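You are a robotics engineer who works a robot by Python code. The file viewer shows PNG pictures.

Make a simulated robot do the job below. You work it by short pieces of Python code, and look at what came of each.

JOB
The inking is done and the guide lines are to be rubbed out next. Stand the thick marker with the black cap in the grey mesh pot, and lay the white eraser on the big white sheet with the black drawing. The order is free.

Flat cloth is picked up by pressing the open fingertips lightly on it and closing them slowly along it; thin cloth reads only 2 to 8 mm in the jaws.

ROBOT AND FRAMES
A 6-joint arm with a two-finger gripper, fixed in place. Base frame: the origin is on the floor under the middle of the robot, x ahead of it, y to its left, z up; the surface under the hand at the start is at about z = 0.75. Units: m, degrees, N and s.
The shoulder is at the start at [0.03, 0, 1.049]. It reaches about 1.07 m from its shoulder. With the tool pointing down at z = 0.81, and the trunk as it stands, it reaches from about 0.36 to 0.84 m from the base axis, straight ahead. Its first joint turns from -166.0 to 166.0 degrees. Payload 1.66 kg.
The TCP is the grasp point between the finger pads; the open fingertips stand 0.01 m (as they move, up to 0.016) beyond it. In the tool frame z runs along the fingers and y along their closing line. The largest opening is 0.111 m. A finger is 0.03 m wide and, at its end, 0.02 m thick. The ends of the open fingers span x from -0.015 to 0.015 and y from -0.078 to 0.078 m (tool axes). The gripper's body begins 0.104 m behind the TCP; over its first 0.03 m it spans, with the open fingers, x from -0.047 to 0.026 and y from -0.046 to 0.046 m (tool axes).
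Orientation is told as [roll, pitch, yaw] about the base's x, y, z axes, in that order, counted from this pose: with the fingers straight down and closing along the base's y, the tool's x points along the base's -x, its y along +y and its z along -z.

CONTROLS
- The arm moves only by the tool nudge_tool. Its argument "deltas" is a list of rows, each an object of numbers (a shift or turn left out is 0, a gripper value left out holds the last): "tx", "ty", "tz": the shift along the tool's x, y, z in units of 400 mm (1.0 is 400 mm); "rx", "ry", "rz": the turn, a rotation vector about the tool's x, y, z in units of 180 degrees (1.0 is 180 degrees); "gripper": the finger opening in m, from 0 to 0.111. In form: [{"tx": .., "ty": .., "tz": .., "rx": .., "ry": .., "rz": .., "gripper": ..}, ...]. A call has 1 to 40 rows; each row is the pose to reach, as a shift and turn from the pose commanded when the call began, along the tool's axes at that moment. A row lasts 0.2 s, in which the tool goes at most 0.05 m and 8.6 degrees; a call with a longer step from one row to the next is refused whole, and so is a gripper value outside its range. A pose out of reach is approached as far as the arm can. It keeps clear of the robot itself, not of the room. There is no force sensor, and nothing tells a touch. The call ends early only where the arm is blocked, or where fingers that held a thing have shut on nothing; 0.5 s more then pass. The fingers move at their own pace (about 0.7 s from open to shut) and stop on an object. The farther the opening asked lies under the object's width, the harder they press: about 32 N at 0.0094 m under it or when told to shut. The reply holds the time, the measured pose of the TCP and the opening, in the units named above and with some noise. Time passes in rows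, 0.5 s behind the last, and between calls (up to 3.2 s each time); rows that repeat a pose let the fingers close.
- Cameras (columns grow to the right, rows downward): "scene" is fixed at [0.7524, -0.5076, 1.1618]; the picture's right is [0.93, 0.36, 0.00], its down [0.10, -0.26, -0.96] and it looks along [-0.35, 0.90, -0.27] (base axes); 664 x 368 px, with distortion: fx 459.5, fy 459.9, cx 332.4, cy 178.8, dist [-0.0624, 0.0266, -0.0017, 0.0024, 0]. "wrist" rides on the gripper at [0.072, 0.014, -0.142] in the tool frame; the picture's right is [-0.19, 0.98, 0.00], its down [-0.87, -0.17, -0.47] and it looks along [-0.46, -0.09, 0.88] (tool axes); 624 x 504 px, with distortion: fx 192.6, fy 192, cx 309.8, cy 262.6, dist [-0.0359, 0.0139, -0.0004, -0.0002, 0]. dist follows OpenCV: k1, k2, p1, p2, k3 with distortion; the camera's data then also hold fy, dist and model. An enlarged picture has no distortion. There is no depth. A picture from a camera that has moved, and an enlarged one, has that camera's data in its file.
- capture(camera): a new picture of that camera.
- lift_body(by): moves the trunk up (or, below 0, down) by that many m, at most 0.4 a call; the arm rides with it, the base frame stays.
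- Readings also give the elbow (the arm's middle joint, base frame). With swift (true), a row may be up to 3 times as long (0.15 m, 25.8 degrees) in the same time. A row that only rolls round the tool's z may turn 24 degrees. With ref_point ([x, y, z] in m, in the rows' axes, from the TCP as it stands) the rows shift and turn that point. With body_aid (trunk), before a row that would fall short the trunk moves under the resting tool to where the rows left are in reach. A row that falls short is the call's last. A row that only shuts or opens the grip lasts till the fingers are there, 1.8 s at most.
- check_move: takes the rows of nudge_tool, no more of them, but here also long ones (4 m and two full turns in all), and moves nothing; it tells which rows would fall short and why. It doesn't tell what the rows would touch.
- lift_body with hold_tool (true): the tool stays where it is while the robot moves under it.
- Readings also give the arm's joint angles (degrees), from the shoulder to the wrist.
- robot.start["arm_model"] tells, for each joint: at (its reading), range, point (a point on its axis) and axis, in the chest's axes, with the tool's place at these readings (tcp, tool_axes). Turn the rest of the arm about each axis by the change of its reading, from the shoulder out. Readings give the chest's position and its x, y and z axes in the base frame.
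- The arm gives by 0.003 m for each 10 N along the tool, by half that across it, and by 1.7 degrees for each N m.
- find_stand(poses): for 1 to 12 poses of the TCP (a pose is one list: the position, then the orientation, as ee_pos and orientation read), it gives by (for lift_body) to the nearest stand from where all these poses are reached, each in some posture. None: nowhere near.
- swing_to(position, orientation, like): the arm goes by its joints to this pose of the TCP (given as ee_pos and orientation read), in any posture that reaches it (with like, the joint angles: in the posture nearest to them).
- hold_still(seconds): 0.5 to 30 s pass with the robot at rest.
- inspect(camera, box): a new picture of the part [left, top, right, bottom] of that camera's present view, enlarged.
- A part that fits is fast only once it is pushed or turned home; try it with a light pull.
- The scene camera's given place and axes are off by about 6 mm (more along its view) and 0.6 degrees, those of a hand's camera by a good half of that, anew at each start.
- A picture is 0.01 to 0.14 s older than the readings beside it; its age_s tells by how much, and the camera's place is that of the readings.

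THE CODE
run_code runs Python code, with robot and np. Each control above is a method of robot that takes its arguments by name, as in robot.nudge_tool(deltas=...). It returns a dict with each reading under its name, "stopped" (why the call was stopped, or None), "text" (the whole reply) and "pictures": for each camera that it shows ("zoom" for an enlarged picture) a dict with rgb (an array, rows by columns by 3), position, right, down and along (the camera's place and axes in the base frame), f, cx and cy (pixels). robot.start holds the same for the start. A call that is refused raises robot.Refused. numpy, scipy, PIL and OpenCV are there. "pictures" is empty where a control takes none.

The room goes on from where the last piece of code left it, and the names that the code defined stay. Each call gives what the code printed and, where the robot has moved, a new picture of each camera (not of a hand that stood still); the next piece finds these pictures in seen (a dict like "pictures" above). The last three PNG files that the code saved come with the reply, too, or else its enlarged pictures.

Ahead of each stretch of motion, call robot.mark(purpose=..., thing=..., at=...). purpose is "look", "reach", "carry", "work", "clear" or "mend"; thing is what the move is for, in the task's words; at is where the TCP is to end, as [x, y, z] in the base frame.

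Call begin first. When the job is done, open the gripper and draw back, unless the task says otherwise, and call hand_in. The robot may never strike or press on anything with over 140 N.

Request:
begin()

```text
The code runs in /workdir/runs/start0.
time: 0.0
ee_pos: [0.2837, 0.2758, 1.1692]
orientation: [0.0, 0.0, 0.0]
gripper_width: 0.1107
joint angles: [-47.4, -11.0, 0.0, 89.7, 0.0, 90.0, 47.4]
elbow: [-0.0175, -0.0557, 1.4202]
trunk travel left (down, up): [-0.047, 0.543]
chest position: [0.001, -0.0002, 1.0488]
chest axes: [[1.0, 0.0004, 0.0], [-0.0004, 1.0, 0.0], [0.0, 0.0, 1.0]]
at 0 s; pictures: scene, wrist
```

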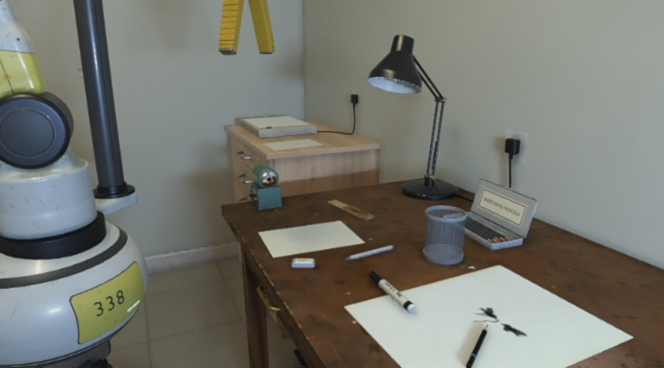

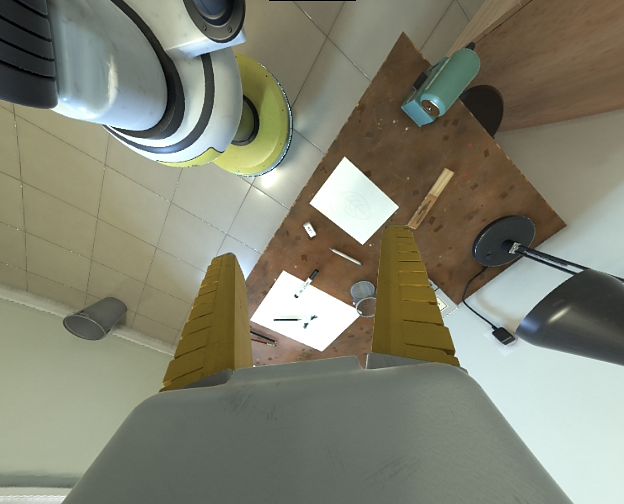

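```python
s=robot.start
print(s.keys())
print(s['arm_model'])
for k,v in s['pictures'].items():
    print(k,{a:b for a,b in v.items() if a!='rgb'})
from PIL import Image
z1=robot.inspect(camera='scene',box=[270,230,440,330])
z2=robot.inspect(camera='scene',box=[400,170,560,280])
z3=robot.inspect(camera='wrist',box=[240,200,410,360])
for i,z in enumerate([z1,z2,z3]):
    p=z['pictures']['zoom']; print({a:b for a,b in p.items() if a!='rgb'},p['rgb'].shape)
```

```text
dict_keys(['stopped', 'text', 'time', 'ee_pos', 'orientation', 'gripper_width', 'joint angles', 'elbow', 'trunk travel left (down, up)', 'chest position', 'chest axes', 'pictures', 'arm_model'])
{'at': [-47.44, -10.99, 0.0, 89.66, 0.0, 90.0, 47.42], 'range': [[-164.0, 164.0], [-52.0, 84.0], [0.0, 0.0], [28.0, 167.0], [-164.0, 164.0], [-115.0, 115.0], [-172.0, 172.0]], 'point': [[0.03, 0.0, -0.1675], [0.03, 0.0, 0.0], [0.0155, -0.0158, 0.1103], [-0.0183, -0.0526, 0.3675], [0.2155, 0.202, 0.3696], [0.2831, 0.2757, 0.3696], [0.2831, 0.2757, 0.3046]], 'axis': [[0.0, 0.0, -1.0], [0.0, 0.0, 0.0], [0.0, 0.0, 0.0], [0.0, 0.0, 0.0], [0.6763, 0.7366, 0.0], [-0.7366, 0.6763, -0.0001], [0.0001, 0.0, -1.0]], 'slides': [False, False, False, False, False, False, False], 'tcp': [0.2831, 0.2757, 0.1197], 'tool_axes': [[-1.0, -0.0004, -0.0001], [-0.0004, 1.0, 0.0], [0.0001, 0.0, -1.0]]}
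scene {'position': array([ 0.7524, -0.5076,  1.1618]), 'right': array([0.9331, 0.3597, 0.    ]), 'down': array([ 0.0983, -0.2551, -0.9619]), 'along': array([-0.346 ,  0.8975, -0.2734]), 'f': 459.5, 'cx': 332.4, 'cy': 178.8, 'fy': 459.9, 'dist': array([-0.0624,  0.0266, -0.0017,  0.0024,  0.    ]), 'model': 'radial', 'age_s': 0.03}
wrist {'position': array([0.2117, 0.2895, 1.31  ]), 'right': array([ 1.893e-01,  9.819e-01, -5.000e-04]), 'down': array([ 0.8658, -0.1667,  0.4719]), 'along': array([ 0.4632, -0.0897, -0.8817]), 'f': 192.6, 'cx': 309.8, 'cy': 262.6, 'fy': 192.0, 'dist': array([-0.0359,  0.0139, -0.0004, -0.0002,  0.    ]), 'model': 'radial', 'age_s': 0.048}
{'position': array([ 0.7524, -0.5076,  1.1618]), 'right': array([0.9331, 0.3597, 0.    ]), 'down': array([ 0.0983, -0.2551, -0.9619]), 'along': array([-0.346 ,  0.8975, -0.2734]), 'f': 1677.1, 'cx': 249.1, 'cy': -187.2, 'age_s': 0.03} (370, 664, 3)
{'position': array([ 0.7524, -0.5076,  1.1618]), 'right': array([0.9331, 0.3597, 0.    ]), 'down': array([ 0.0983, -0.2551, -0.9619]), 'along': array([-0.346 ,  0.8975, -0.2734]), 'f': 1525.0, 'cx': -163.1, 'cy': 28.9, 'age_s': 0.03} (370, 664, 3)
{'position': array([0.2117, 0.2895, 1.31  ]), 'right': array([ 1.893e-01,  9.819e-01, -5.000e-04]), 'down': array([ 0.8658, -0.1667,  0.4719]), 'along': array([ 0.4632, -0.0897, -0.8817]), 'f': 594.7, 'cx': 263.7, 'cy': 196.2, 'age_s': 0.048} (503, 624, 3)
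at 0 s; pictures: 002_zoom.png, 003_zoom.png, 004_zoom.png
```

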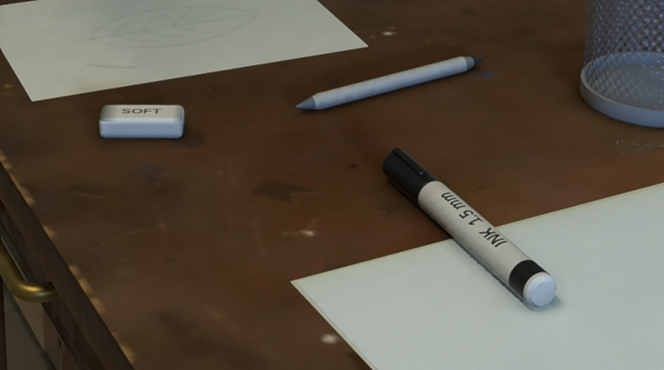

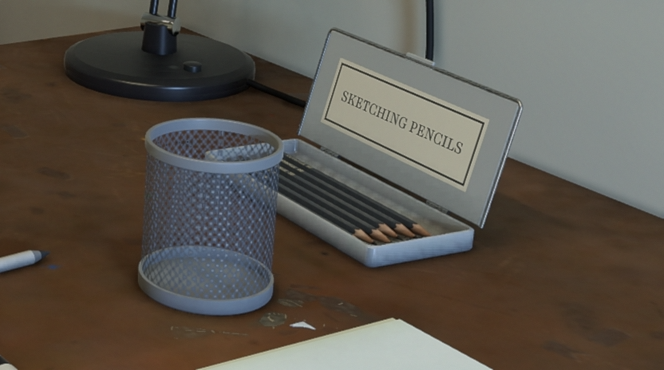

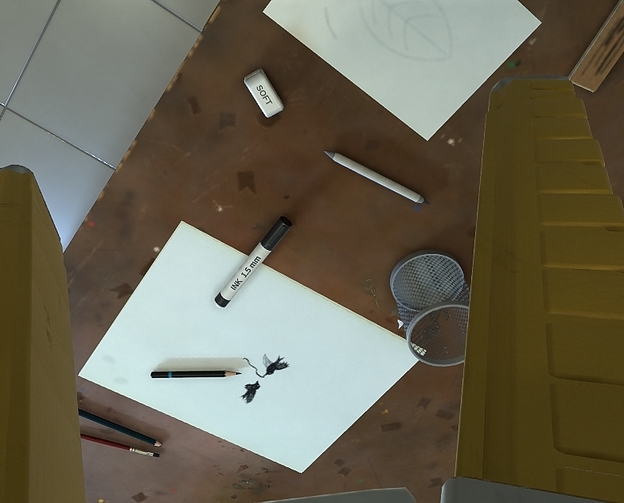

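```python
import cv2
from scipy.spatial.transform import Rotation as Rot
def ray(p,u,v):
    if 'dist' in p:
        K=np.array([[p['f'],0,p['cx']],[0,p.get('fy',p['f']),p['cy']],[0,0,1]])
        x,y=cv2.undistortPoints(np.array([[[u,v]]],float),K,np.array(p['dist'],float))[0,0]
    else:
        x=(u-p['cx'])/p['f']; y=(v-p['cy'])/p.get('fy',p['f'])
    d=x*np.array(p['right'])+y*np.array(p['down'])+np.array(p['along'])
    return np.array(p['position']),d/np.linalg.norm(d)
def onz(p,u,v,z):
    o,d=ray(p,u,v); return o+d*(z-o[2])/d[2]
def tri(*rs):
    A=np.zeros((3,3));b=np.zeros(3)
    for o,d in rs:
        M=np.eye(3)-np.outer(d,d);A+=M;b+=M@o
    x=np.linalg.solve(A,b)
    return x,[round(float(np.linalg.norm(np.cross(x-o,d))),4) for o,d in rs]
def proj(p,X):
    X=np.atleast_2d(X)-np.array(p['position'])
    c=np.stack([X@np.array(p['right']),X@np.array(p['down']),X@np.array(p['along'])],1)
    if 'dist' in p:
        K=np.array([[p['f'],0,p['cx']],[0,p.get('fy',p['f']),p['cy']],[0,0,1]])
        return cv2.projectPoints(c,np.zeros(3),np.zeros(3),K,np.array(p['dist'],float))[0][:,0]
    return np.stack([c[:,0]/c[:,2]*p['f']+p['cx'],c[:,1]/c[:,2]*p['f']+p['cy']],1)
np.set_printoptions(precision=4,suppress=True)
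A=z1['pictures']['zoom'];B=z2['pictures']['zoom'];W=z3['pictures']['zoom'];S0=s['pictures']['scene'];W0=s['pictures']['wrist']
print('sheet corner near',tri(ray(A,291,282),ray(W,183,221)))
print('small sheet c1',tri(ray(A,31,101),ray(W,263,11)))
print('small sheet c2',tri(ray(A,368,46),ray(W,428,140)))
print('sheet corner far',tri(ray(S0,633,337),ray(W,302,472)))
print('stump tip',tri(ray(A,297,107),ray(W,325,152)),tri(ray(A,481,60),ray(W,427,203)))
print('eraser top',tri(ray(A,142,112),ray(W,264,93)))
print('marker butt',tri(ray(A,541,290),ray(W,220,303)))
print('marker cap',tri(ray(A,394,161),ray(W,287,220)))
print('pot base',tri(ray(B,206,274),ray(W,428,282)))
print('pot top',tri(ray(B,214,141),ray(W,443,336)))
z4=robot.inspect(camera='scene',box=[350,258,440,322])
z5=robot.inspect(camera='wrist',box=[272,215,352,310])
z6=robot.inspect(camera='scene',box=[335,220,664,368])
```

```text
sheet corner near (array([0.5239, 0.1381, 0.7422]), [0.0002, 0.0002])
small sheet c1 (array([0.3191, 0.2681, 0.74  ]), [0.0003, 0.0003])
small sheet c2 (array([0.4775, 0.4104, 0.741 ]), [0.0005, 0.0005])
sheet corner far (array([0.9633, 0.2013, 0.7446]), [0.0023, 0.0023])
stump tip (array([0.4686, 0.304 , 0.7462]), [0.0004, 0.0004]) (array([0.5496, 0.404 , 0.7458]), [0.0001, 0.0001])
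eraser top (array([0.3941, 0.2552, 0.7518]), [0.0012, 0.0012])
marker butt (array([0.6355, 0.1555, 0.7525]), [0.0007, 0.0007])
marker cap (array([0.5395, 0.2522, 0.751 ]), [0.0004, 0.0004])
pot base (array([0.6521, 0.3979, 0.7509]), [0.0003, 0.0003])
pot top (array([0.6518, 0.3912, 0.8419]), [0.0004, 0.0004])
at 0 s; pictures: 005_zoom.png, 006_zoom.png, 007_zoom.png
```

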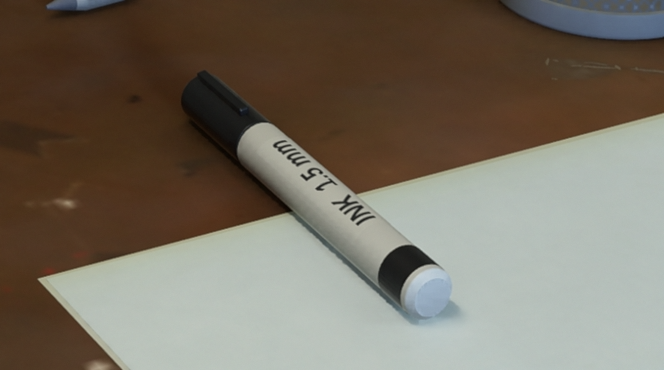

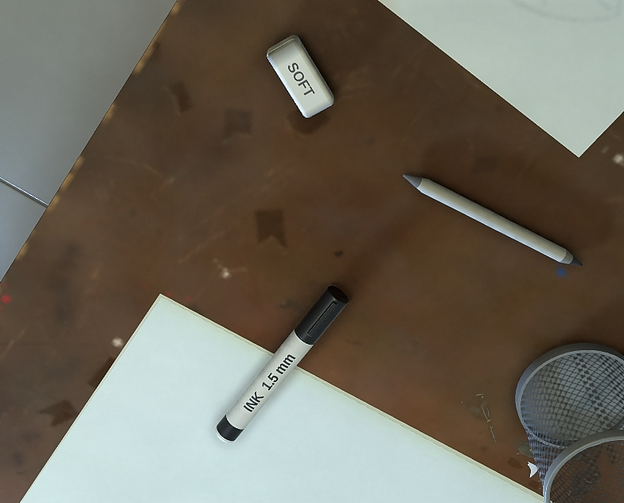

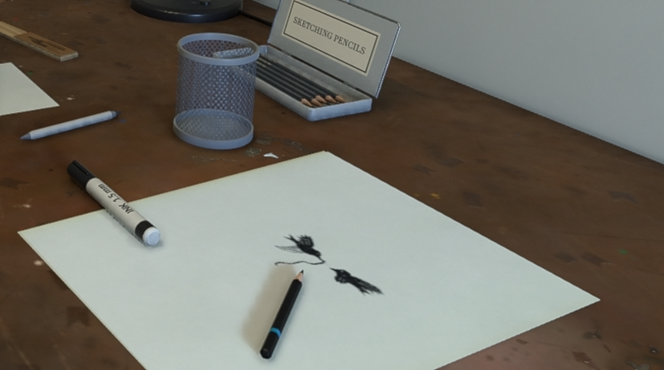

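```python
C=z4['pictures']['zoom'];W2=z5['pictures']['zoom'];D=z6['pictures']['zoom']
zt=0.742
print('sheet',[onz(W,*q,zt) for q in [(183,221),(79,374),(302,472)]],onz(D,326,152,zt))
print('pencil',onz(W,151,375,zt+.004),onz(W,241,373,zt+.004))
print('drawing',onz(W,275,363,zt),onz(W,250,392,zt),onz(W,245,359,zt))
er=[onz(W2,*q,zt+.011) for q in [(265,52),(296,34),(336,102),(305,120)]]
print('eraser',er,np.mean(er,0)); d=(er[2]+er[3]-er[0]-er[1])/2; print(np.linalg.norm(d),np.degrees(np.arctan2(d[1],d[0])),np.linalg.norm(er[0]-er[1]))
print('marker',tri(ray(C,431,295),ray(W2,224,435)),tri(ray(C,198,92),ray(W2,339,292)))
print('pot rim',[onz(B,*q,0.842) for q in [(145,139),(284,145),(212,119),(216,163)]])
print('lamp head',tri(ray(S0,394,82),ray(W0,540,318)), 'lamp base',tri(ray(S0,429,186),ray(W0,503,240)))
print('tin',[onz(B,*q,zt) for q in [(371,268),(473,249)]])
z7=robot.inspect(camera='wrist',box=[440,190,624,380])
z8=robot.inspect(camera='scene',box=[330,20,560,210])
z9=robot.inspect(camera='scene',box=[275,245,335,280])
```

```text
sheet [array([0.5238, 0.138 , 0.742 ]), array([ 0.7205, -0.0515,  0.742 ]), array([0.9631, 0.2006, 0.742 ])] [0.7663 0.3938 0.742 ]
pencil [0.736 0.041 0.746] [0.7544 0.155  0.746 ]
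drawing [0.7496 0.2002 0.742 ] [0.7934 0.1587 0.742 ] [0.7357 0.164  0.742 ]
eraser [array([0.375 , 0.2376, 0.753 ]), array([0.3682, 0.2567, 0.753 ]), array([0.4118, 0.2718, 0.753 ]), array([0.4192, 0.2521, 0.753 ])] [0.3935 0.2546 0.753 ]
0.04633416955019092 18.627779749045178 0.020323999167769082
marker (array([0.6364, 0.1542, 0.7525]), [0.0008, 0.0008]) (array([0.5391, 0.2517, 0.7509]), [0.0004, 0.0004])
pot rim [array([0.6121, 0.3802, 0.842 ]), array([0.6925, 0.3998, 0.842 ]), array([0.6452, 0.4326, 0.842 ]), array([0.6582, 0.354 , 0.842 ])]
lamp head (array([0.4876, 0.5995, 1.0882]), [0.0051, 0.0051]) lamp base (array([0.5428, 0.8477, 0.7554]), [0.0038, 0.0038])
tin [array([0.7487, 0.4656, 0.742 ]), array([0.8109, 0.5217, 0.742 ])]
at 0 s; pictures: 008_zoom.png, 009_zoom.png, 010_zoom.png
```

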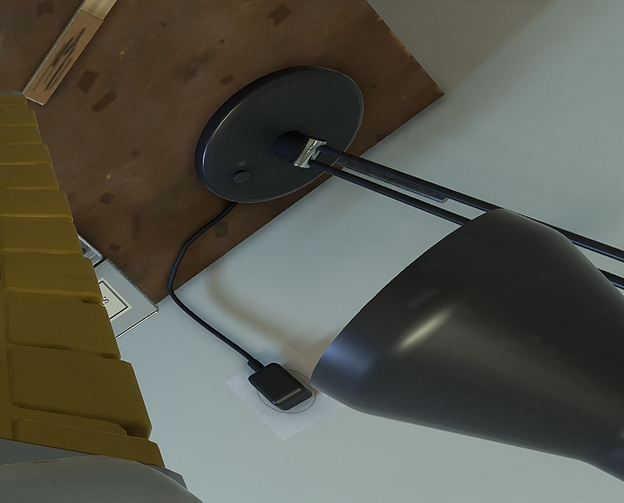

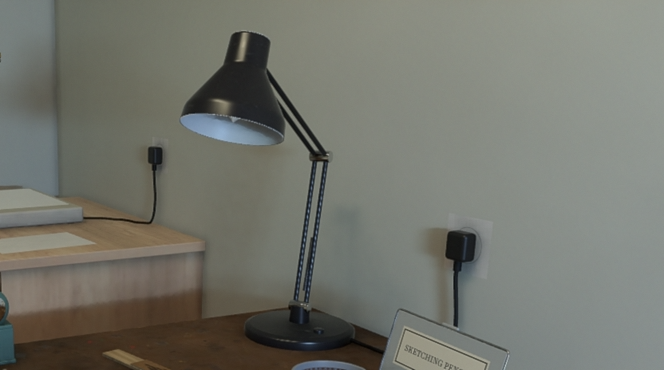

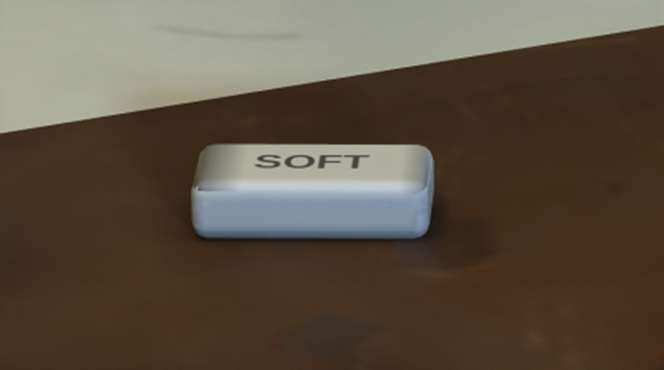

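```python
R0=np.diag([-1.,1,-1])
def Rof(o): return Rot.from_euler('xyz',o,degrees=True).as_matrix()@R0
def Oof(R): return Rot.from_matrix(R@R0.T).as_euler('xyz',degrees=True)
cmd={'p':np.array(s['ee_pos'],float),'R':Rof(s['orientation']),'g':0.111}
def rows_of(poses,c=None):
    c=c or cmd; out=[]
    for p,R,g in poses:
        t=c['R'].T@(np.array(p)-c['p'])/0.4
        r=Rot.from_matrix(c['R'].T@R).as_rotvec(degrees=True)/180
        out.append(dict(tx=float(t[0]),ty=float(t[1]),tz=float(t[2]),rx=float(r[0]),ry=float(r[1]),rz=float(r[2]),gripper=float(g)))
    return out
from math import comb
def bez(P,t):
    P=np.array(P,float);n=len(P)-1
    return sum(comb(n,i)*(1-t)**(n-i)*t**i*P[i] for i in range(n+1))
def path(P,O,G,vmax=0.04,wmax=7.5,nmin=3):
    # Bezier in position / euler angles, eased in time
    for n in range(nmin,200):
        ts=np.arange(n+1)/n; ts=0.35*ts+0.65*(3*ts**2-2*ts**3)
        ps=[bez(P,t) for t in ts];Rs=[Rof(bez(O,t)) for t in ts]
        dv=max(np.linalg.norm(ps[i+1]-ps[i]) for i in range(n))
        dw=max(np.degrees(Rot.from_matrix(Rs[i].T@Rs[i+1]).magnitude()) for i in range(n))
        if dv<=vmax and dw<=wmax: break
    return [(ps[i],Rs[i],float(bez(G,ts[i]))) for i in range(1,n+1)]
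def go(poses,**k):
    r=robot.nudge_tool(deltas=rows_of(poses),**k)
    cmd.update(p=np.array(poses[-1][0]),R=poses[-1][1],g=poses[-1][2])
    print(r['text']); print('cmd',cmd['p'],Oof(cmd['R']),'stopped',r['stopped'])
    return r
for o in ([0,45,135],[0,-45,60]): print(o,Rof(o).T)
for name,ps in dict(er=[[0.3935,0.2546,0.758,0,0,18.6]],pl=[[0.70,0.24,0.758,0,0,60]],mk=[[0.555,0.236,0.765,0,45,135]],mk30=[[0.555,0.236,0.765,0,30,135]],pot=[[0.652,0.392,0.87,0,-45,75],[0.652,0.392,0.99,0,-45,75]],pot2=[[0.652,0.392,0.87,0,-45,110],[0.652,0.392,0.99,0,-45,110]]).items():
    print(name,robot.find_stand(poses=ps)['text'])
p1=path([cmd['p'],[0.3935,0.2546,0.99],[0.3935,0.2546,0.83]],[[0,0,0],[0,0,18.6],[0,0,18.6]],[0.111,0.06,0.06],vmax=0.045)
print(len(p1),robot.check_move(deltas=rows_of(p1+[([0.3935,0.2546,0.80],Rof([0,0,18.6]),0.06),([0.3935,0.2546,0.757],Rof([0,0,18.6]),0.06)]))['text'])
```

```text
[0, 45, 135] [[ 0.5    -0.5     0.7071]
 [-0.7071 -0.7071  0.    ]
 [ 0.5    -0.5    -0.7071]]
[0, -45, 60] [[-0.3536 -0.6124 -0.7071]
 [-0.866   0.5     0.    ]
 [ 0.3536  0.6124 -0.7071]]
er by: 0.0
pl by: 0.0
mk by: 0.0
mk30 by: 0.0
pot by: 0.0
pot2 by: 0.0
11 every row is in reach
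at 0 s; pictures: scene, wrist
```

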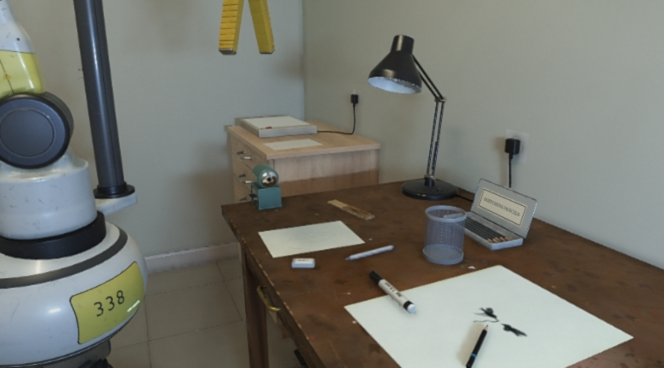

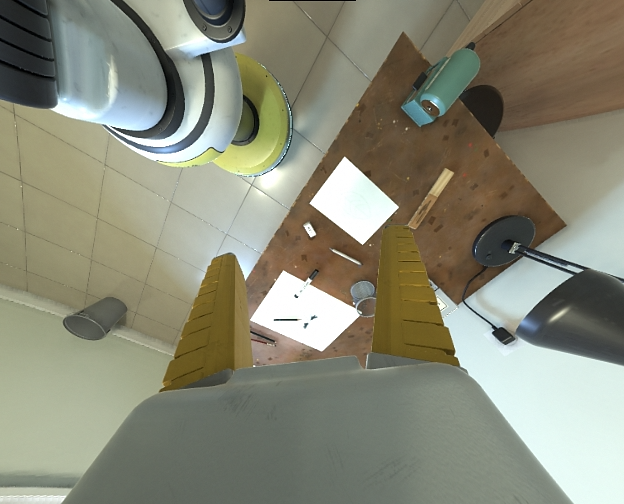

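```python
robot.mark(purpose='reach',thing='white eraser',at=[0.3935,0.2546,0.76])
p1=path([cmd['p'],[0.3935,0.2546,0.99],[0.3935,0.2546,0.81]],[[0,0,0],[0,0,18.6],[0,0,18.6]],[0.111,0.055,0.055],vmax=0.045)
r=go(p1)
w=robot.capture(camera='wrist')['pictures']['wrist']
u,v=proj(w,[0.3935,0.2546,0.753])[0];print(u,v)
E1=robot.inspect(camera='wrist',box=[int(u-62),int(v-50),int(u+62),int(v+50)])['pictures']['zoom']
E2=robot.inspect(camera='scene',box=[240,205,370,280])['pictures']['zoom']
print(proj(E1,[0.3935,0.2546,0.753]),proj(E2,[r['ee_pos'],[0.3935,0.2546,0.753]]))
```

```text
time: 3.0
ee_pos: [0.3933, 0.2552, 0.8092]
orientation: [-0.2, -0.2, 18.6]
gripper_width: 0.0547
joint angles: [-35.1, 31.1, 0.0, 154.1, -0.2, 90.0, 16.4]
elbow: [0.1878, 0.1112, 1.3677]
joints allow a turn about the tool's z of: [150.0, -180.0]
trunk travel left (down, up): [-0.047, 0.543]
chest position: [0.0011, -0.0001, 1.0488]
chest axes: [[1.0, 0.0, -0.0001], [0.0, 1.0, -0.0001], [0.0001, 0.0001, 1.0]]
cmd [0.3935 0.2546 0.81  ] [ 0.   0.  18.6] stopped None
308.86496024591656 235.30183817861433
[[316.0463 254.1049]] [[316.8266 143.0453]
 [319.1737 271.2431]]
at 3 s; pictures: scene, wrist, 021_zoom.png, 022_zoom.png
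```

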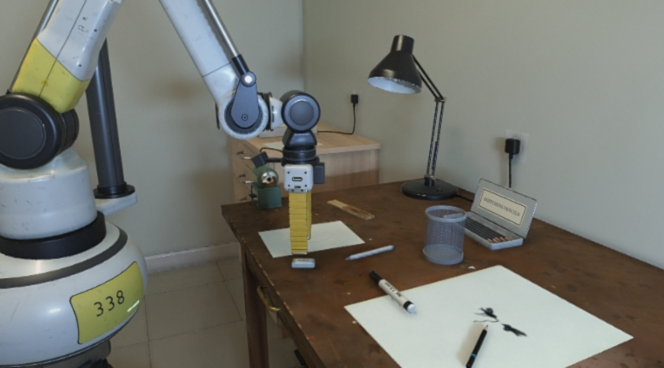

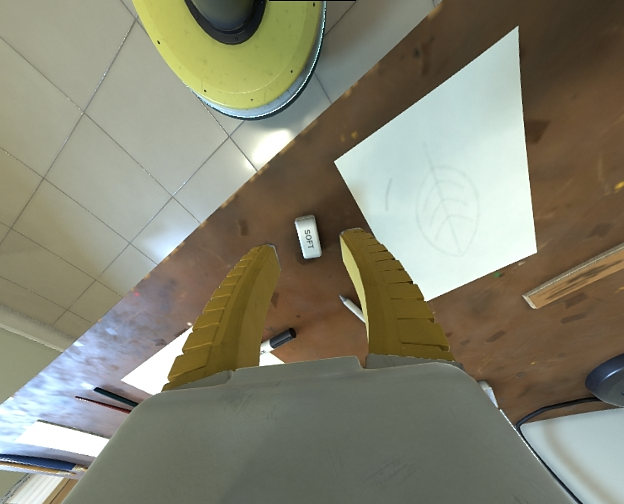

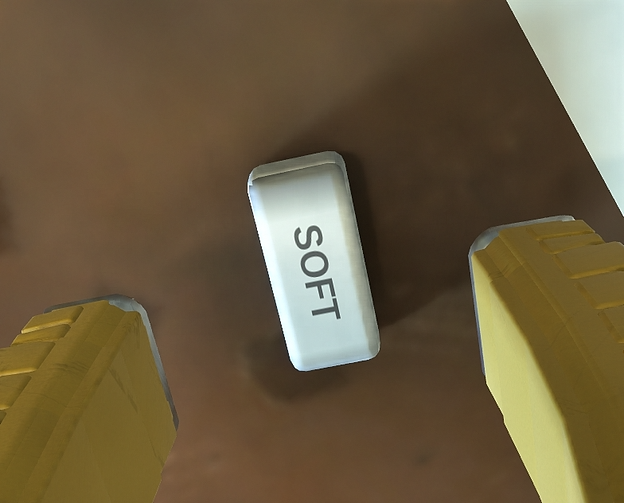

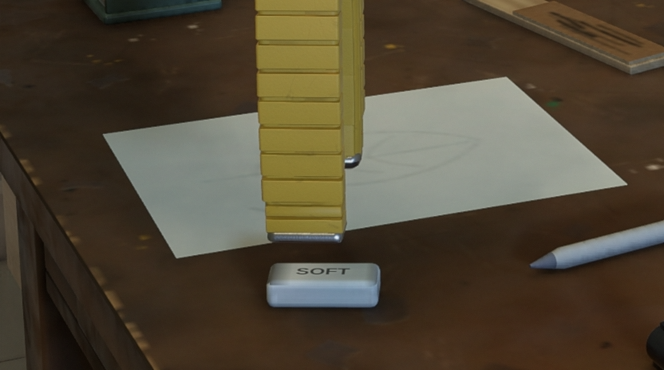

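```python
w1=w
print('SOFT',tri(ray(E1,317,272),ray(W2,301,80)),tri(ray(E1,317,272),ray(E2,323,271)),tri(ray(E1,317,272),ray(E2,323,271),ray(W2,301,80)))
print('c1',tri(ray(w1,334.5,161.5),ray(W,263,11)),tri(ray(w1,334.5,161.5),ray(E2,176,258)))
print('c3',tri(ray(w1,537,252),ray(E2,507,77)),'c4',tri(ray(w1,518.5,26),ray(E2,103,134)))
print('stump',tri(ray(w1,339,295),ray(W2,403,175)),tri(ray(w1,339,295),ray(E2,530,266)))
er=[onz(E1,*q,0.751) for q in [(248,182),(347,162),(381,355),(295,372)]]
print('eraser',er,np.mean(er,0)); d=(er[2]+er[3]-er[0]-er[1])/2; print(np.linalg.norm(d),np.degrees(np.arctan2(d[1],d[0])),np.linalg.norm(er[0]-er[1]))
Rm=Rof(r['orientation']);pm=np.array(r['ee_pos'])
for zz in (0.010,0.016):
  for yy in (-0.04,-0.0275,0.0275,0.04):
    print(zz,yy,proj(E2,[pm+Rm@[x,yy,zz] for x in(-.015,.015)]).ravel(),proj(E1,[pm+Rm@[x,yy,zz] for x in(-.015,.015)]).ravel())
```

```text
SOFT (array([0.3907, 0.255 , 0.7686]), [0.0009, 0.0009]) (array([0.3962, 0.2547, 0.754 ]), [0.0011, 0.0011]) (array([0.3957, 0.2547, 0.7538]), [0.0015, 0.0006, 0.001])
c1 (array([0.3192, 0.2687, 0.7411]), [0.001, 0.001]) (array([0.3194, 0.2695, 0.7395]), [0.0004, 0.0004])
c3 (array([0.3781, 0.5265, 0.7412]), [0.0038, 0.0038]) c4 (array([0.2123, 0.3914, 0.7334]), [0.0005, 0.0005])
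stump (array([0.463 , 0.3024, 0.7584]), [0.001, 0.001]) (array([0.4694, 0.3033, 0.7481]), [0.0021, 0.0021])
eraser [array([0.3804, 0.2384, 0.751 ]), array([0.3733, 0.2584, 0.751 ]), array([0.4164, 0.2728, 0.751 ]), array([0.4235, 0.2537, 0.751 ])] [0.3984 0.2558 0.751 ]
0.04560920660012159 19.001898911687483 0.02116747469066599
0.01 -0.04 [344.8971 207.5996 267.6179 206.4515] [119.6516 455.711   69.4396 307.9011]
0.01 -0.0275 [347.9539 194.4047 271.7235 193.2913] [185.5147 444.8183 140.6058 295.0729]
0.01 0.0275 [360.4683 140.3841 288.5341 139.4076] [485.3602 395.2284 465.5532 236.499 ]
0.01 0.04 [363.1173 128.9496 292.0927 128.0009] [555.8849 383.5647 542.2112 222.6809]
0.016 -0.04 [345.1771 221.8992 268.041  220.7322] [125.5007 438.9478  77.3544 294.4178]
0.016 -0.0275 [348.2244 208.5337 272.1334 207.4019] [189.4686 428.2727 146.3135 281.9083]
0.016 0.0275 [360.7019 153.8075 288.8917 152.8143] [480.3922 379.7229 460.8082 224.8577]
0.016 0.04 [363.3434 142.2221 292.4397 141.2571] [548.7486 368.3155 534.911  211.4151]
at 3 s; pictures: none, as the robot has not moved
```

```python
F1=robot.inspect(camera='wrist',box=[320,140,560,320])['pictures']['zoom']
F2=robot.inspect(camera='wrist',box=[245,270,375,370])['pictures']['zoom']
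F3=robot.inspect(camera='scene',box=[262,228,342,272])['pictures']['zoom']
```

```text
at 3 s; pictures: 024_zoom.png, 025_zoom.png, 026_zoom.png
```

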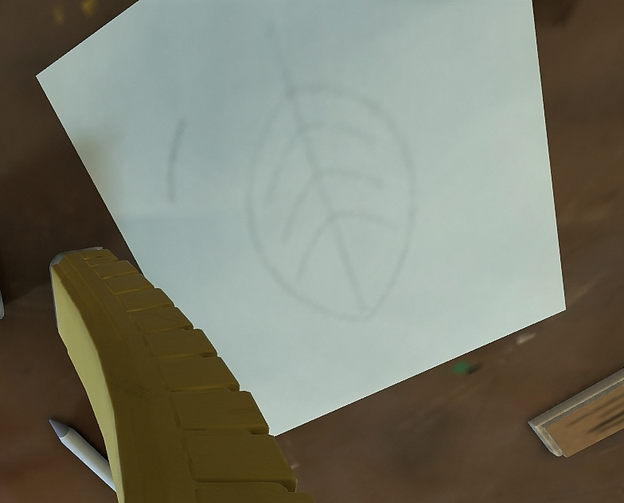

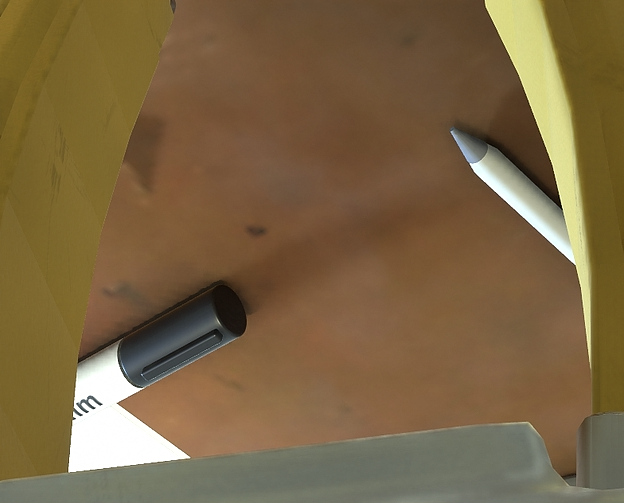

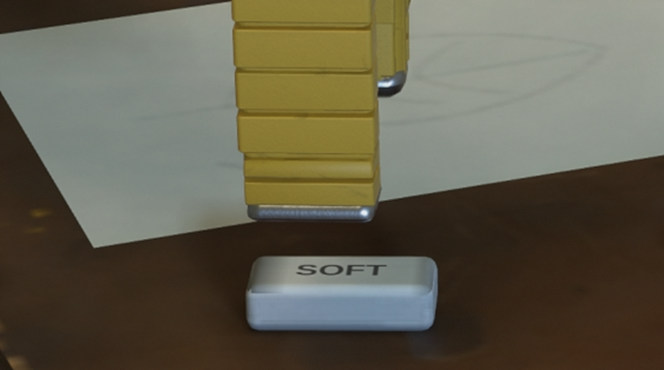

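```python
from scipy.optimize import least_squares
# feature: (height over desk or None, [(picture, cam id, u, v, sigma px)])
feat={
'c1':(0,[(A,'s',31,101,1.5),(E2,'s',176,258,1.5),(W,'w0',263,11,1.2),(F1,'w1',36.5,76,1.2)]),
'c2':(0,[(A,'s',368,46,1.5),(E2,'s',628,184,1.5),(W,'w0',428,140,1.2),(W2,'w0',579,157,1.5)]),
'c3':(0,[(E2,'s',507,77,1.5),(W,'w0',542,22,1.2),(F1,'w1',565.5,309.5,1.2)]),
'c4':(0,[(E2,'s',103,134,1.5),(W0,'w0',344.5,156,.7),(w1,'w1',518.5,26,.8)]),
'green':(0,[(E2,'s',555,104,2.5),(W,'w0',513,65,1.5),(F1,'w1',461,369,2)]),
'dot':(0,[(C,'s',134,99,2),(W2,'w0',338,253,1.5),(F2,'w1',256,231,2)]),
'b1':(0.001,[(C,'s',38,279,2),(W2,'w0',161,294,1.5)]),
'b2':(0.001,[(D,'s',600,299,1.5),(W,'w0',302,472,1.2)]),
'b3':(0.001,[(W,'w0',79,374,1.5),(w1,'w1',121,379,1)]),
'stump':(None,[(E2,'s',530,266,1.5),(W2,'w0',403,175,1.5),(F2,'w1',452,129,1.5)]),
'soft':(None,[(F3,'s',341,270,2),(W2,'w0',301,80,1.5),(E1,'w1',317,273,2)]),
'cap':(None,[(C,'s',198,92,5),(W2,'w0',339,293,2),(F2,'w1',230,310,2)]),
}
fixed=[(pm+Rm@[0,-0.038,0.015],F3,'s',311,221,8),(pm+Rm@[-0.015,0.029,0.015],F3,'s',402,96,8)]
def corr(p,cid,cal):
    q=dict(p); M=np.array([p['right'],p['down'],p['along']]).T
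    e=cal['s'] if cid=='s' else cal['w']+cal.get(cid,np.zeros(6))
    q['position']=np.array(p['position'])+M@e[:3]
    M=M@Rot.from_rotvec(e[3:]).as_matrix(); q['right'],q['down'],q['along']=M.T
    return q
def ba():
    names=list(feat); cids=['s','w']+sorted({o[1] for f in feat.values() for o in f[1]}-{'s'})
    sg={'s':np.array([.005,.005,.008]+[np.radians(.45)]*3),'w':np.array([.003,.003,.004]+[np.radians(.3)]*3)}
    for c in cids[2:]: sg[c]=np.array([.0007]*3+[np.radians(.12)]*3)
    def un(x):
        cal={c:x[6*i:6*i+6]*sg[c] for i,c in enumerate(cids)};k=6*len(cids)
        return cal,x[k],x[k+1:].reshape(-1,3)
    def res(x):
        cal,zt,X=un(x);o=list(x[:6*len(cids)])
        for n,P in zip(names,X):
            h,obs=feat[n]
            if h is not None:o.append((P[2]-zt-h)/.0005)
            for p,c,u,v,sig in obs:o+=list((proj(corr(p,c,cal),P)[0]-[u,v])/sig)
        for P,p,c,u,v,sig in fixed:o+=list((proj(corr(p,c,cal),P)[0]-[u,v])/sig)
        return np.array(o)
    x0=np.r_[np.zeros(6*len(cids)),0.745,np.ravel([onz(feat[n][1][0][0],*feat[n][1][0][2:4],0.75) for n in names])]
    so=least_squares(res,x0,x_scale='jac');cal,zt,X=un(so.x)
    cov=np.linalg.inv(so.jac.T@so.jac);k=6*len(cids)
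    print('chi2',2*so.cost,'dof',len(so.fun)-len(x0),'zt',zt,'+-',cov[k,k]**.5)
    for c in cal:print(c,cal[c][:3],np.degrees(cal[c][3:]))
    for n,P in zip(names,X):print(n,P)
    return cal,zt,dict(zip(names,X))
fx=fixed;fixed=[];ba();fixed=fx
cal,zt,X=ba()
print(np.mean([onz(corr(E1,'w1',cal),*q,zt+.010) for q in [(248,182),(347,162),(381,355),(295,372)]],0))
```

```text
chi2 7.037707157697493 dof 42 zt 0.7495217477912343 +- 0.0034075500476449653
s [ 0.     -0.0016  0.0029] [0.3242 0.0109 0.3115]
w [-0.     -0.0008  0.0002] [-0.2797 -0.0195 -0.107 ]
w0 [ 0.0001  0.0001 -0.    ] [-0.0525  0.0371  0.0192]
w1 [-0.0001 -0.0001  0.    ] [ 0.0078 -0.0402 -0.0363]
c1 [0.3202 0.2676 0.7495]
c2 [0.4771 0.4084 0.7496]
c3 [0.3781 0.5192 0.7495]
c4 [0.2208 0.3788 0.7495]
green [0.4136 0.4926 0.7495]
dot [0.5149 0.2557 0.7497]
b1 [0.5227 0.1382 0.7503]
b2 [0.9611 0.2017 0.7505]
b3 [ 0.7178 -0.0479  0.7505]
stump [0.4669 0.3032 0.7543]
soft [0.3948 0.2546 0.7616]
cap [0.5384 0.2512 0.7589]
chi2 8.192737112626688 dof 46 zt 0.7505485225066002 +- 0.0017047766129546684
s [ 0.0005 -0.0025  0.0035] [0.3283 0.0308 0.3109]
w [ 0.0005  0.0001 -0.0002] [-0.2835 -0.0027 -0.0901]
w0 [ 0.0002  0.0001 -0.    ] [-0.043   0.0412  0.0204]
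w1 [-0.0001 -0.      0.    ] [-0.0024 -0.0416 -0.0348]
c1 [0.3209 0.2683 0.7506]
c2 [0.4777 0.409  0.7507]
c3 [0.3787 0.5198 0.7506]
c4 [0.2216 0.3794 0.7505]
green [0.4143 0.4932 0.7505]
dot [0.5155 0.2563 0.7507]
b1 [0.5231 0.1389 0.7514]
b2 [0.9614 0.2024 0.7515]
b3 [ 0.718  -0.0469  0.7515]
stump [0.4675 0.3039 0.7554]
soft [0.3954 0.2553 0.7626]
cap [0.5389 0.2519 0.7599]
[0.3959 0.2556 0.7605]
at 3 s; pictures: none, as the robot has not moved
```

```python
pe=np.array([0.395,0.255,0.7685]);oe=[0,0,18.8]
robot.mark(purpose='reach',thing='white eraser',at=pe.tolist())
ps=path([cmd['p'],pe],[Oof(cmd['R']),oe],[0.055,0.055],vmax=0.018)+[(pe,Rof(oe),0.013)]
r=go(ps)
G1=robot.inspect(camera='scene',box=[262,235,342,279])['pictures']['zoom']
G2=robot.inspect(camera='wrist',box=[250,200,374,300])['pictures']['zoom']
```

```text
time: 4.9
ee_pos: [0.3971, 0.2554, 0.7671]
orientation: [-0.2, -0.2, 18.6]
gripper_width: 0.0187
joint angles: [-35.0, 38.2, 0.0, 160.6, -0.2, 90.0, 16.2]
elbow: [0.2188, 0.1352, 1.3415]
joints allow a turn about the tool's z of: [150.0, -180.0]
trunk travel left (down, up): [-0.047, 0.543]
chest position: [0.001, -0.0002, 1.0488]
chest axes: [[1.0, 0.0, 0.0], [0.0, 1.0, 0.0], [0.0, 0.0, 1.0]]
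cmd [0.395  0.255  0.7685] [ 0.   0.  18.8] stopped None
at 5 s; pictures: scene, wrist, 028_zoom.png, 029_zoom.png
```

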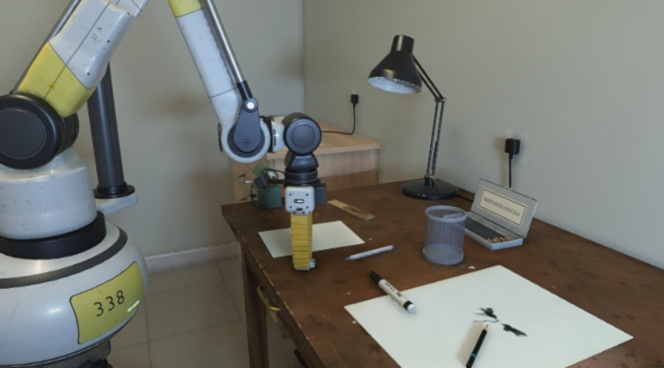

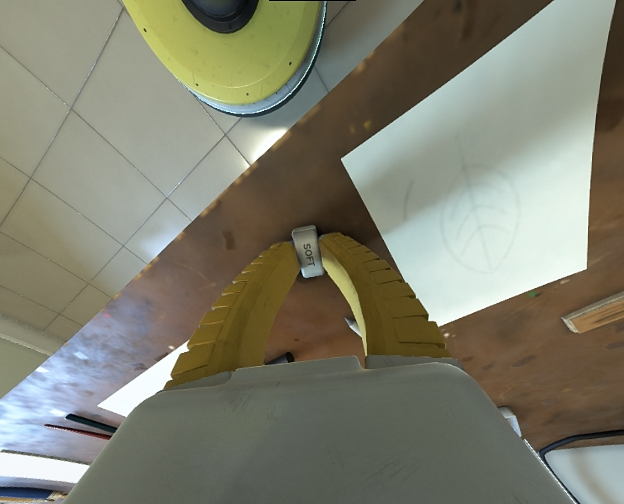

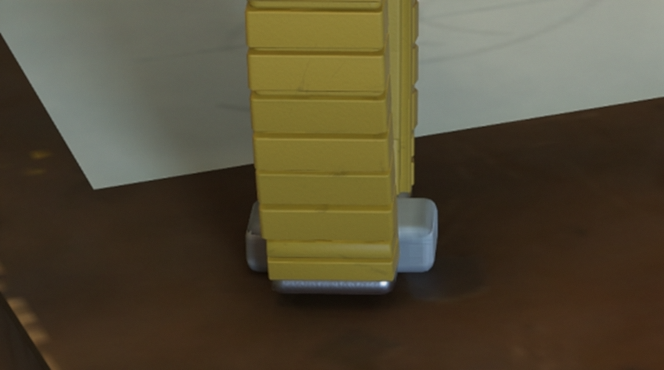

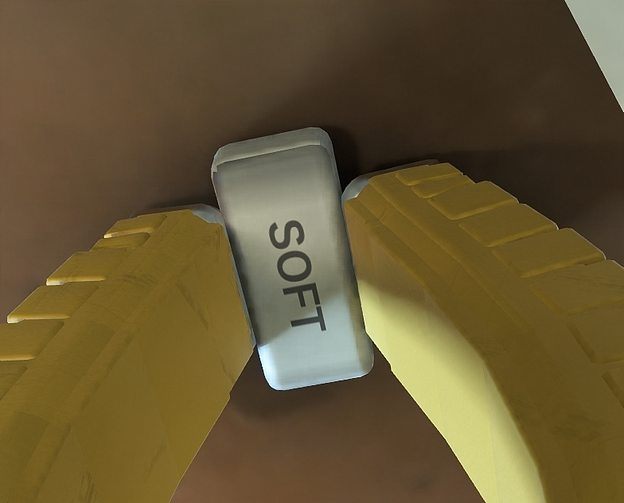

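```python
pp=np.array([0.695,0.22,0.7695]);op=[0,0,46]
ps=path([pe,pe+[0,0,0.085],pe+[0.03,0,0.10],pp+[-0.03,0,0.10],pp+[0,0,0.085],pp+[0,0,0.006]],[oe,oe,op,op],[0.013],vmax=0.042)+[(pp+[0,0,.002],Rof(op),0.013),(pp,Rof(op),0.013)]
print(len(ps),[np.round(p[0],3).tolist() for p in ps])
ck=robot.check_move(deltas=rows_of(ps))['text'];print(ck)
if 'every row' in ck:
    robot.mark(purpose='carry',thing='white eraser',at=pp.tolist())
    r=go(ps)
    H1=robot.inspect(camera='scene',box=[410,265,510,320])['pictures']['zoom']
    H2=robot.inspect(camera='wrist',box=[250,200,374,300])['pictures']['zoom']
```

```text
19 [[0.395, 0.255, 0.78], [0.397, 0.255, 0.794], [0.401, 0.255, 0.809], [0.411, 0.254, 0.824], [0.428, 0.252, 0.837], [0.453, 0.249, 0.847], [0.486, 0.245, 0.854], [0.525, 0.24, 0.858], [0.565, 0.235, 0.858], [0.604, 0.23, 0.855], [0.637, 0.226, 0.849], [0.662, 0.223, 0.839], [0.679, 0.221, 0.827], [0.689, 0.22, 0.813], [0.693, 0.22, 0.799], [0.695, 0.22, 0.786], [0.695, 0.22, 0.776], [0.695, 0.22, 0.772], [0.695, 0.22, 0.77]]
every row is in reach
time: 9.0
ee_pos: [0.6948, 0.219, 0.7691]
orientation: [0.1, 0.3, 45.8]
gripper_width: 0.0181
joint angles: [-18.2, 61.1, 0.0, 127.6, 0.0, 90.2, -27.6]
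elbow: [0.342, 0.1043, 1.2314]
joints allow a turn about the tool's z of: [200.0, -140.0]
trunk travel left (down, up): [-0.047, 0.543]
chest position: [0.0011, -0.0002, 1.0488]
chest axes: [[1.0, 0.0, -0.0001], [0.0, 1.0, 0.0], [0.0001, 0.0, 1.0]]
cmd [0.695  0.22   0.7695] [ 0.  0. 46.] stopped None
at 9 s; pictures: scene, wrist, 033_zoom.png, 034_zoom.png
```

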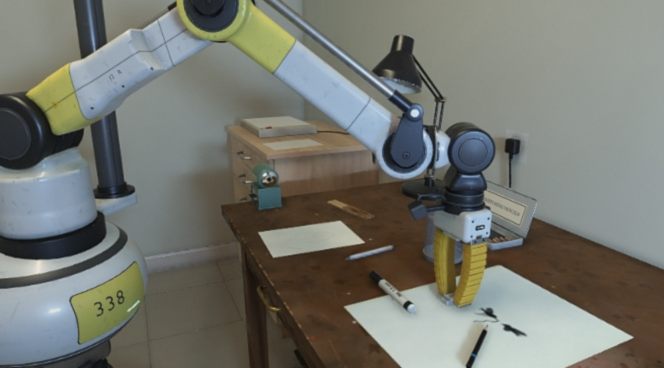

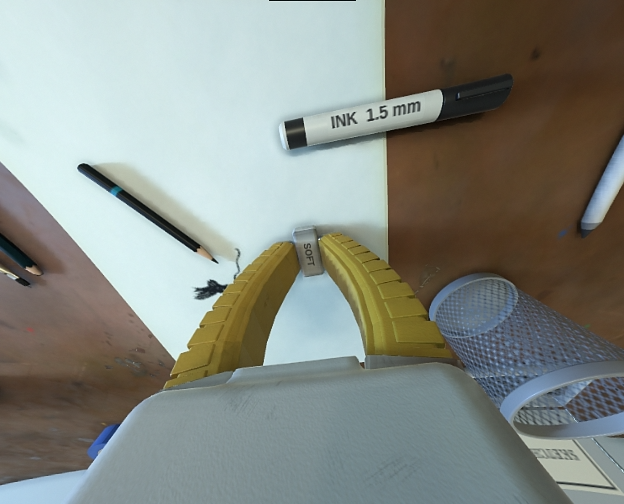

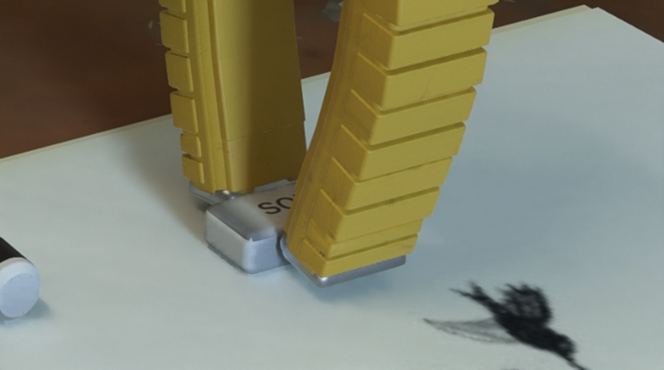

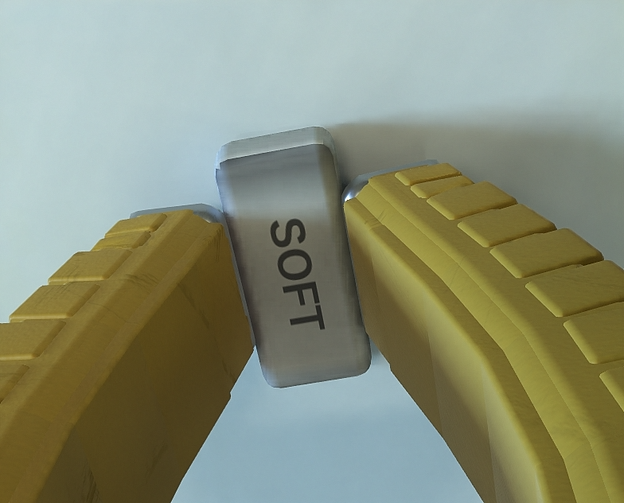

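```python
w2=seen['wrist'];r2=r
M1=robot.inspect(camera='wrist',box=[265,20,545,200])['pictures']['zoom']
M2=robot.inspect(camera='wrist',box=[414,215,624,450])['pictures']['zoom']
M3=robot.inspect(camera='wrist',box=[60,140,260,310])['pictures']['zoom']
```

```text
at 9 s; pictures: 036_zoom.png, 037_zoom.png, 038_zoom.png
```

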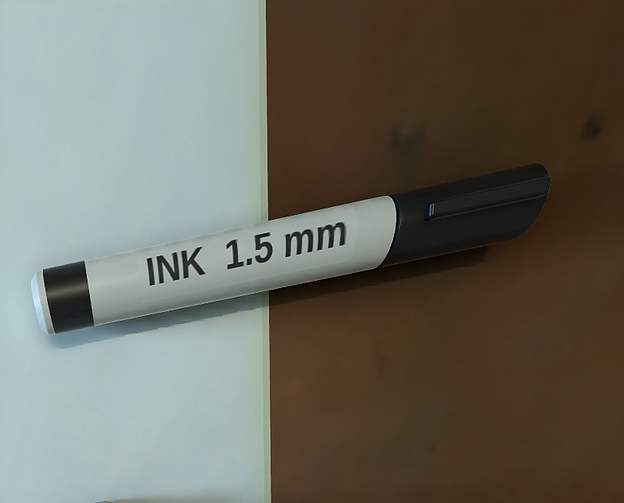

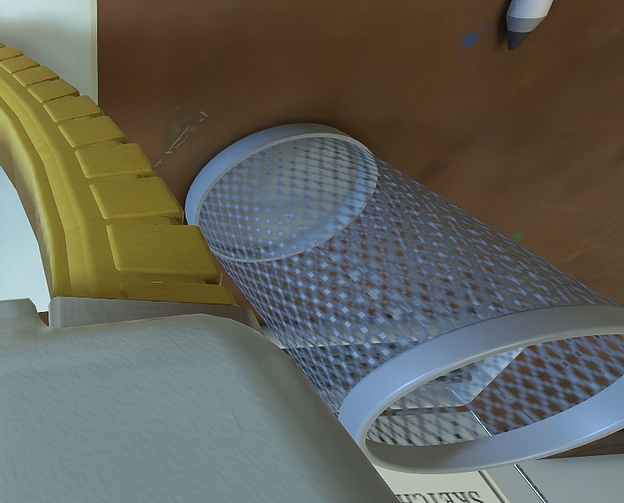

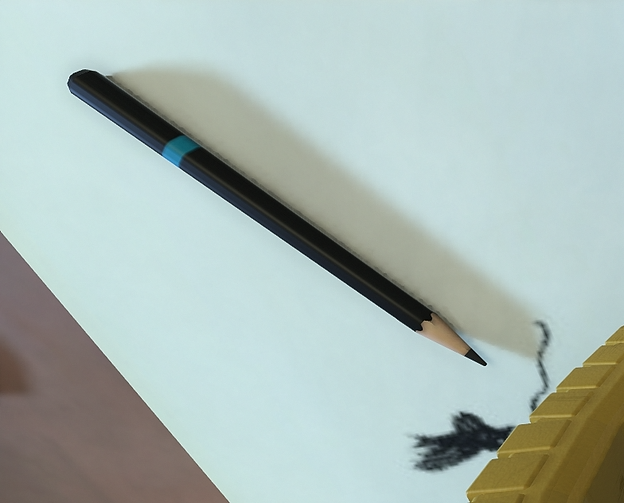

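```python
feat['dot'][1].append((M1,'w2',593,127,3))
feat['stump2']=(None,[(B,'s',47,254,2),(W2,'w0',581,264,1.5),(M2,'w2',512,49,2)])
feat['blue']=(0,[(A,'s',486,75,2),(W2,'w0',561,272,1.5),(M2,'w2',471,40,3)])
feat['ptip']=(None,[(D,'s',302,270,1.2),(W,'w0',242,373,1.2),(M3,'w2',486,364,1.5)])
feat['twig']=(0.001,[(D,'s',275,264,1.2),(W,'w0',243,358,1.2),(M3,'w2',535,323,2)])
cal,zt,X=ba()
m1=corr(M1,'w2',cal);m2=corr(M2,'w2',cal);Bc=corr(B,'s',cal);Cc=corr(C,'s',cal);Wc=corr(W,'w0',cal)
butt=tri(ray(Cc,431,297),ray(m1,39,303));print('butt',butt)
for a,b in [((85,261),(94,326)),((391,196),(380,267))]:
    pa,pb=onz(m1,*a,zt+.0105),onz(m1,*b,zt+.0105)
    o,da=ray(m1,*a);_,db=ray(m1,*b);dm=da+db;c=o+dm*(zt+.0105-o[2])/dm[2]
    print('axis',c,'dia',2*np.linalg.norm(np.cross(c-o,da)))
obs=[(Bc,[(145,139),(284,145),(212,118),(216,163),(170,123),(255,124)]),(m2,[(358,441),(385,395),(450,350),(520,325),(590,313),(400,470),(450,473),(530,461),(600,439)]),(Wc,[(405,335),(440,366),(445,304)])]
def rr(x):
    th=np.linspace(0,2*np.pi,1440);Cq=np.c_[x[0]+x[3]*np.cos(th),x[1]+x[3]*np.sin(th),np.full_like(th,x[2])]
    return np.array([np.linalg.norm(proj(p,Cq)-q,axis=1).min() for p,qs in obs for q in qs])
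so=least_squares(rr,[0.652,0.392,0.848,0.042],diff_step=1e-4);pot=so.x;print('pot',pot,so.fun)
def draw(p,curves,name):
    im=np.ascontiguousarray(p['rgb']).copy()
    for c in curves: cv2.polylines(im,[np.round(proj(p,c)*16).astype(np.int32)],False,(255,0,0),1,cv2.LINE_AA,4)
    Image.fromarray(im).save(name)
th=np.linspace(0,2*np.pi,90)
circ=lambda z,rad=pot[3]:np.c_[pot[0]+rad*np.cos(th),pot[1]+rad*np.sin(th),np.full_like(th,z)]
draw(Bc,[circ(pot[2]),circ(zt)],'a.png');draw(m2,[circ(pot[2]),circ(zt)],'b.png')
mb=butt[0];mc=X['cap'];u=(mc-mb);L=np.linalg.norm(u);u/=L;print(L,u,np.degrees(np.arctan2(u[1],u[0])))
n=np.cross(u,[0,0,1]);draw(m1,[c+0.0095*(np.outer(np.cos(th),n)+np.outer(np.sin(th),[0,0,1])) for c in (mb,mc)],'c.png')
```

```text
chi2 12.925553579847866 dof 62 zt 0.7510423183229428 +- 0.0015439966902268162
s [ 0.0002 -0.0028  0.003 ] [0.3258 0.055  0.299 ]
w [ 0.0002 -0.0003  0.0006] [-0.3659 -0.0187 -0.0901]
w0 [ 0.0002  0.     -0.    ] [-0.0402  0.0479  0.017 ]
w1 [-0.0002  0.0002 -0.0005] [-0.0293 -0.0233 -0.0179]
w2 [ 0.0001 -0.0003  0.0005] [ 0.0109 -0.0276 -0.0135]
c1 [0.3213 0.2678 0.751 ]
c2 [0.478  0.4083 0.7511]
c3 [0.3792 0.5188 0.751 ]
c4 [0.2226 0.3784 0.751 ]
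green [0.4147 0.4922 0.751 ]
dot [0.5155 0.2559 0.7512]
b1 [0.5234 0.1385 0.7518]
b2 [0.9616 0.2019 0.752 ]
b3 [ 0.7181 -0.047   0.752 ]
stump [0.4677 0.3034 0.7557]
soft [0.3957 0.2549 0.7629]
cap [0.5391 0.2515 0.7602]
stump2 [0.5493 0.404  0.7553]
blue [0.5551 0.3921 0.7511]
ptip [0.7523 0.1577 0.7557]
twig [0.7322 0.164  0.7522]
butt (array([0.6354, 0.1554, 0.7599]), [0.0003, 0.0003])
axis [0.6249 0.1667 0.7615] dia 0.015739600703769063
axis [0.5666 0.2254 0.7615] dia 0.01528571722397999
pot [0.6475 0.3957 0.8478 0.0437] [8.0987 1.6157 0.3566 3.0014 4.0504 2.4742 4.0337 1.7976 4.9698 5.0227
 1.9005 0.8535 2.1758 2.0549 1.0555 0.4411 1.2272 4.9205]
0.13599094517178512 [-0.7078  0.7065  0.0025] 135.0526769823961
at 9 s; pictures: a.png, b.png, c.png
```

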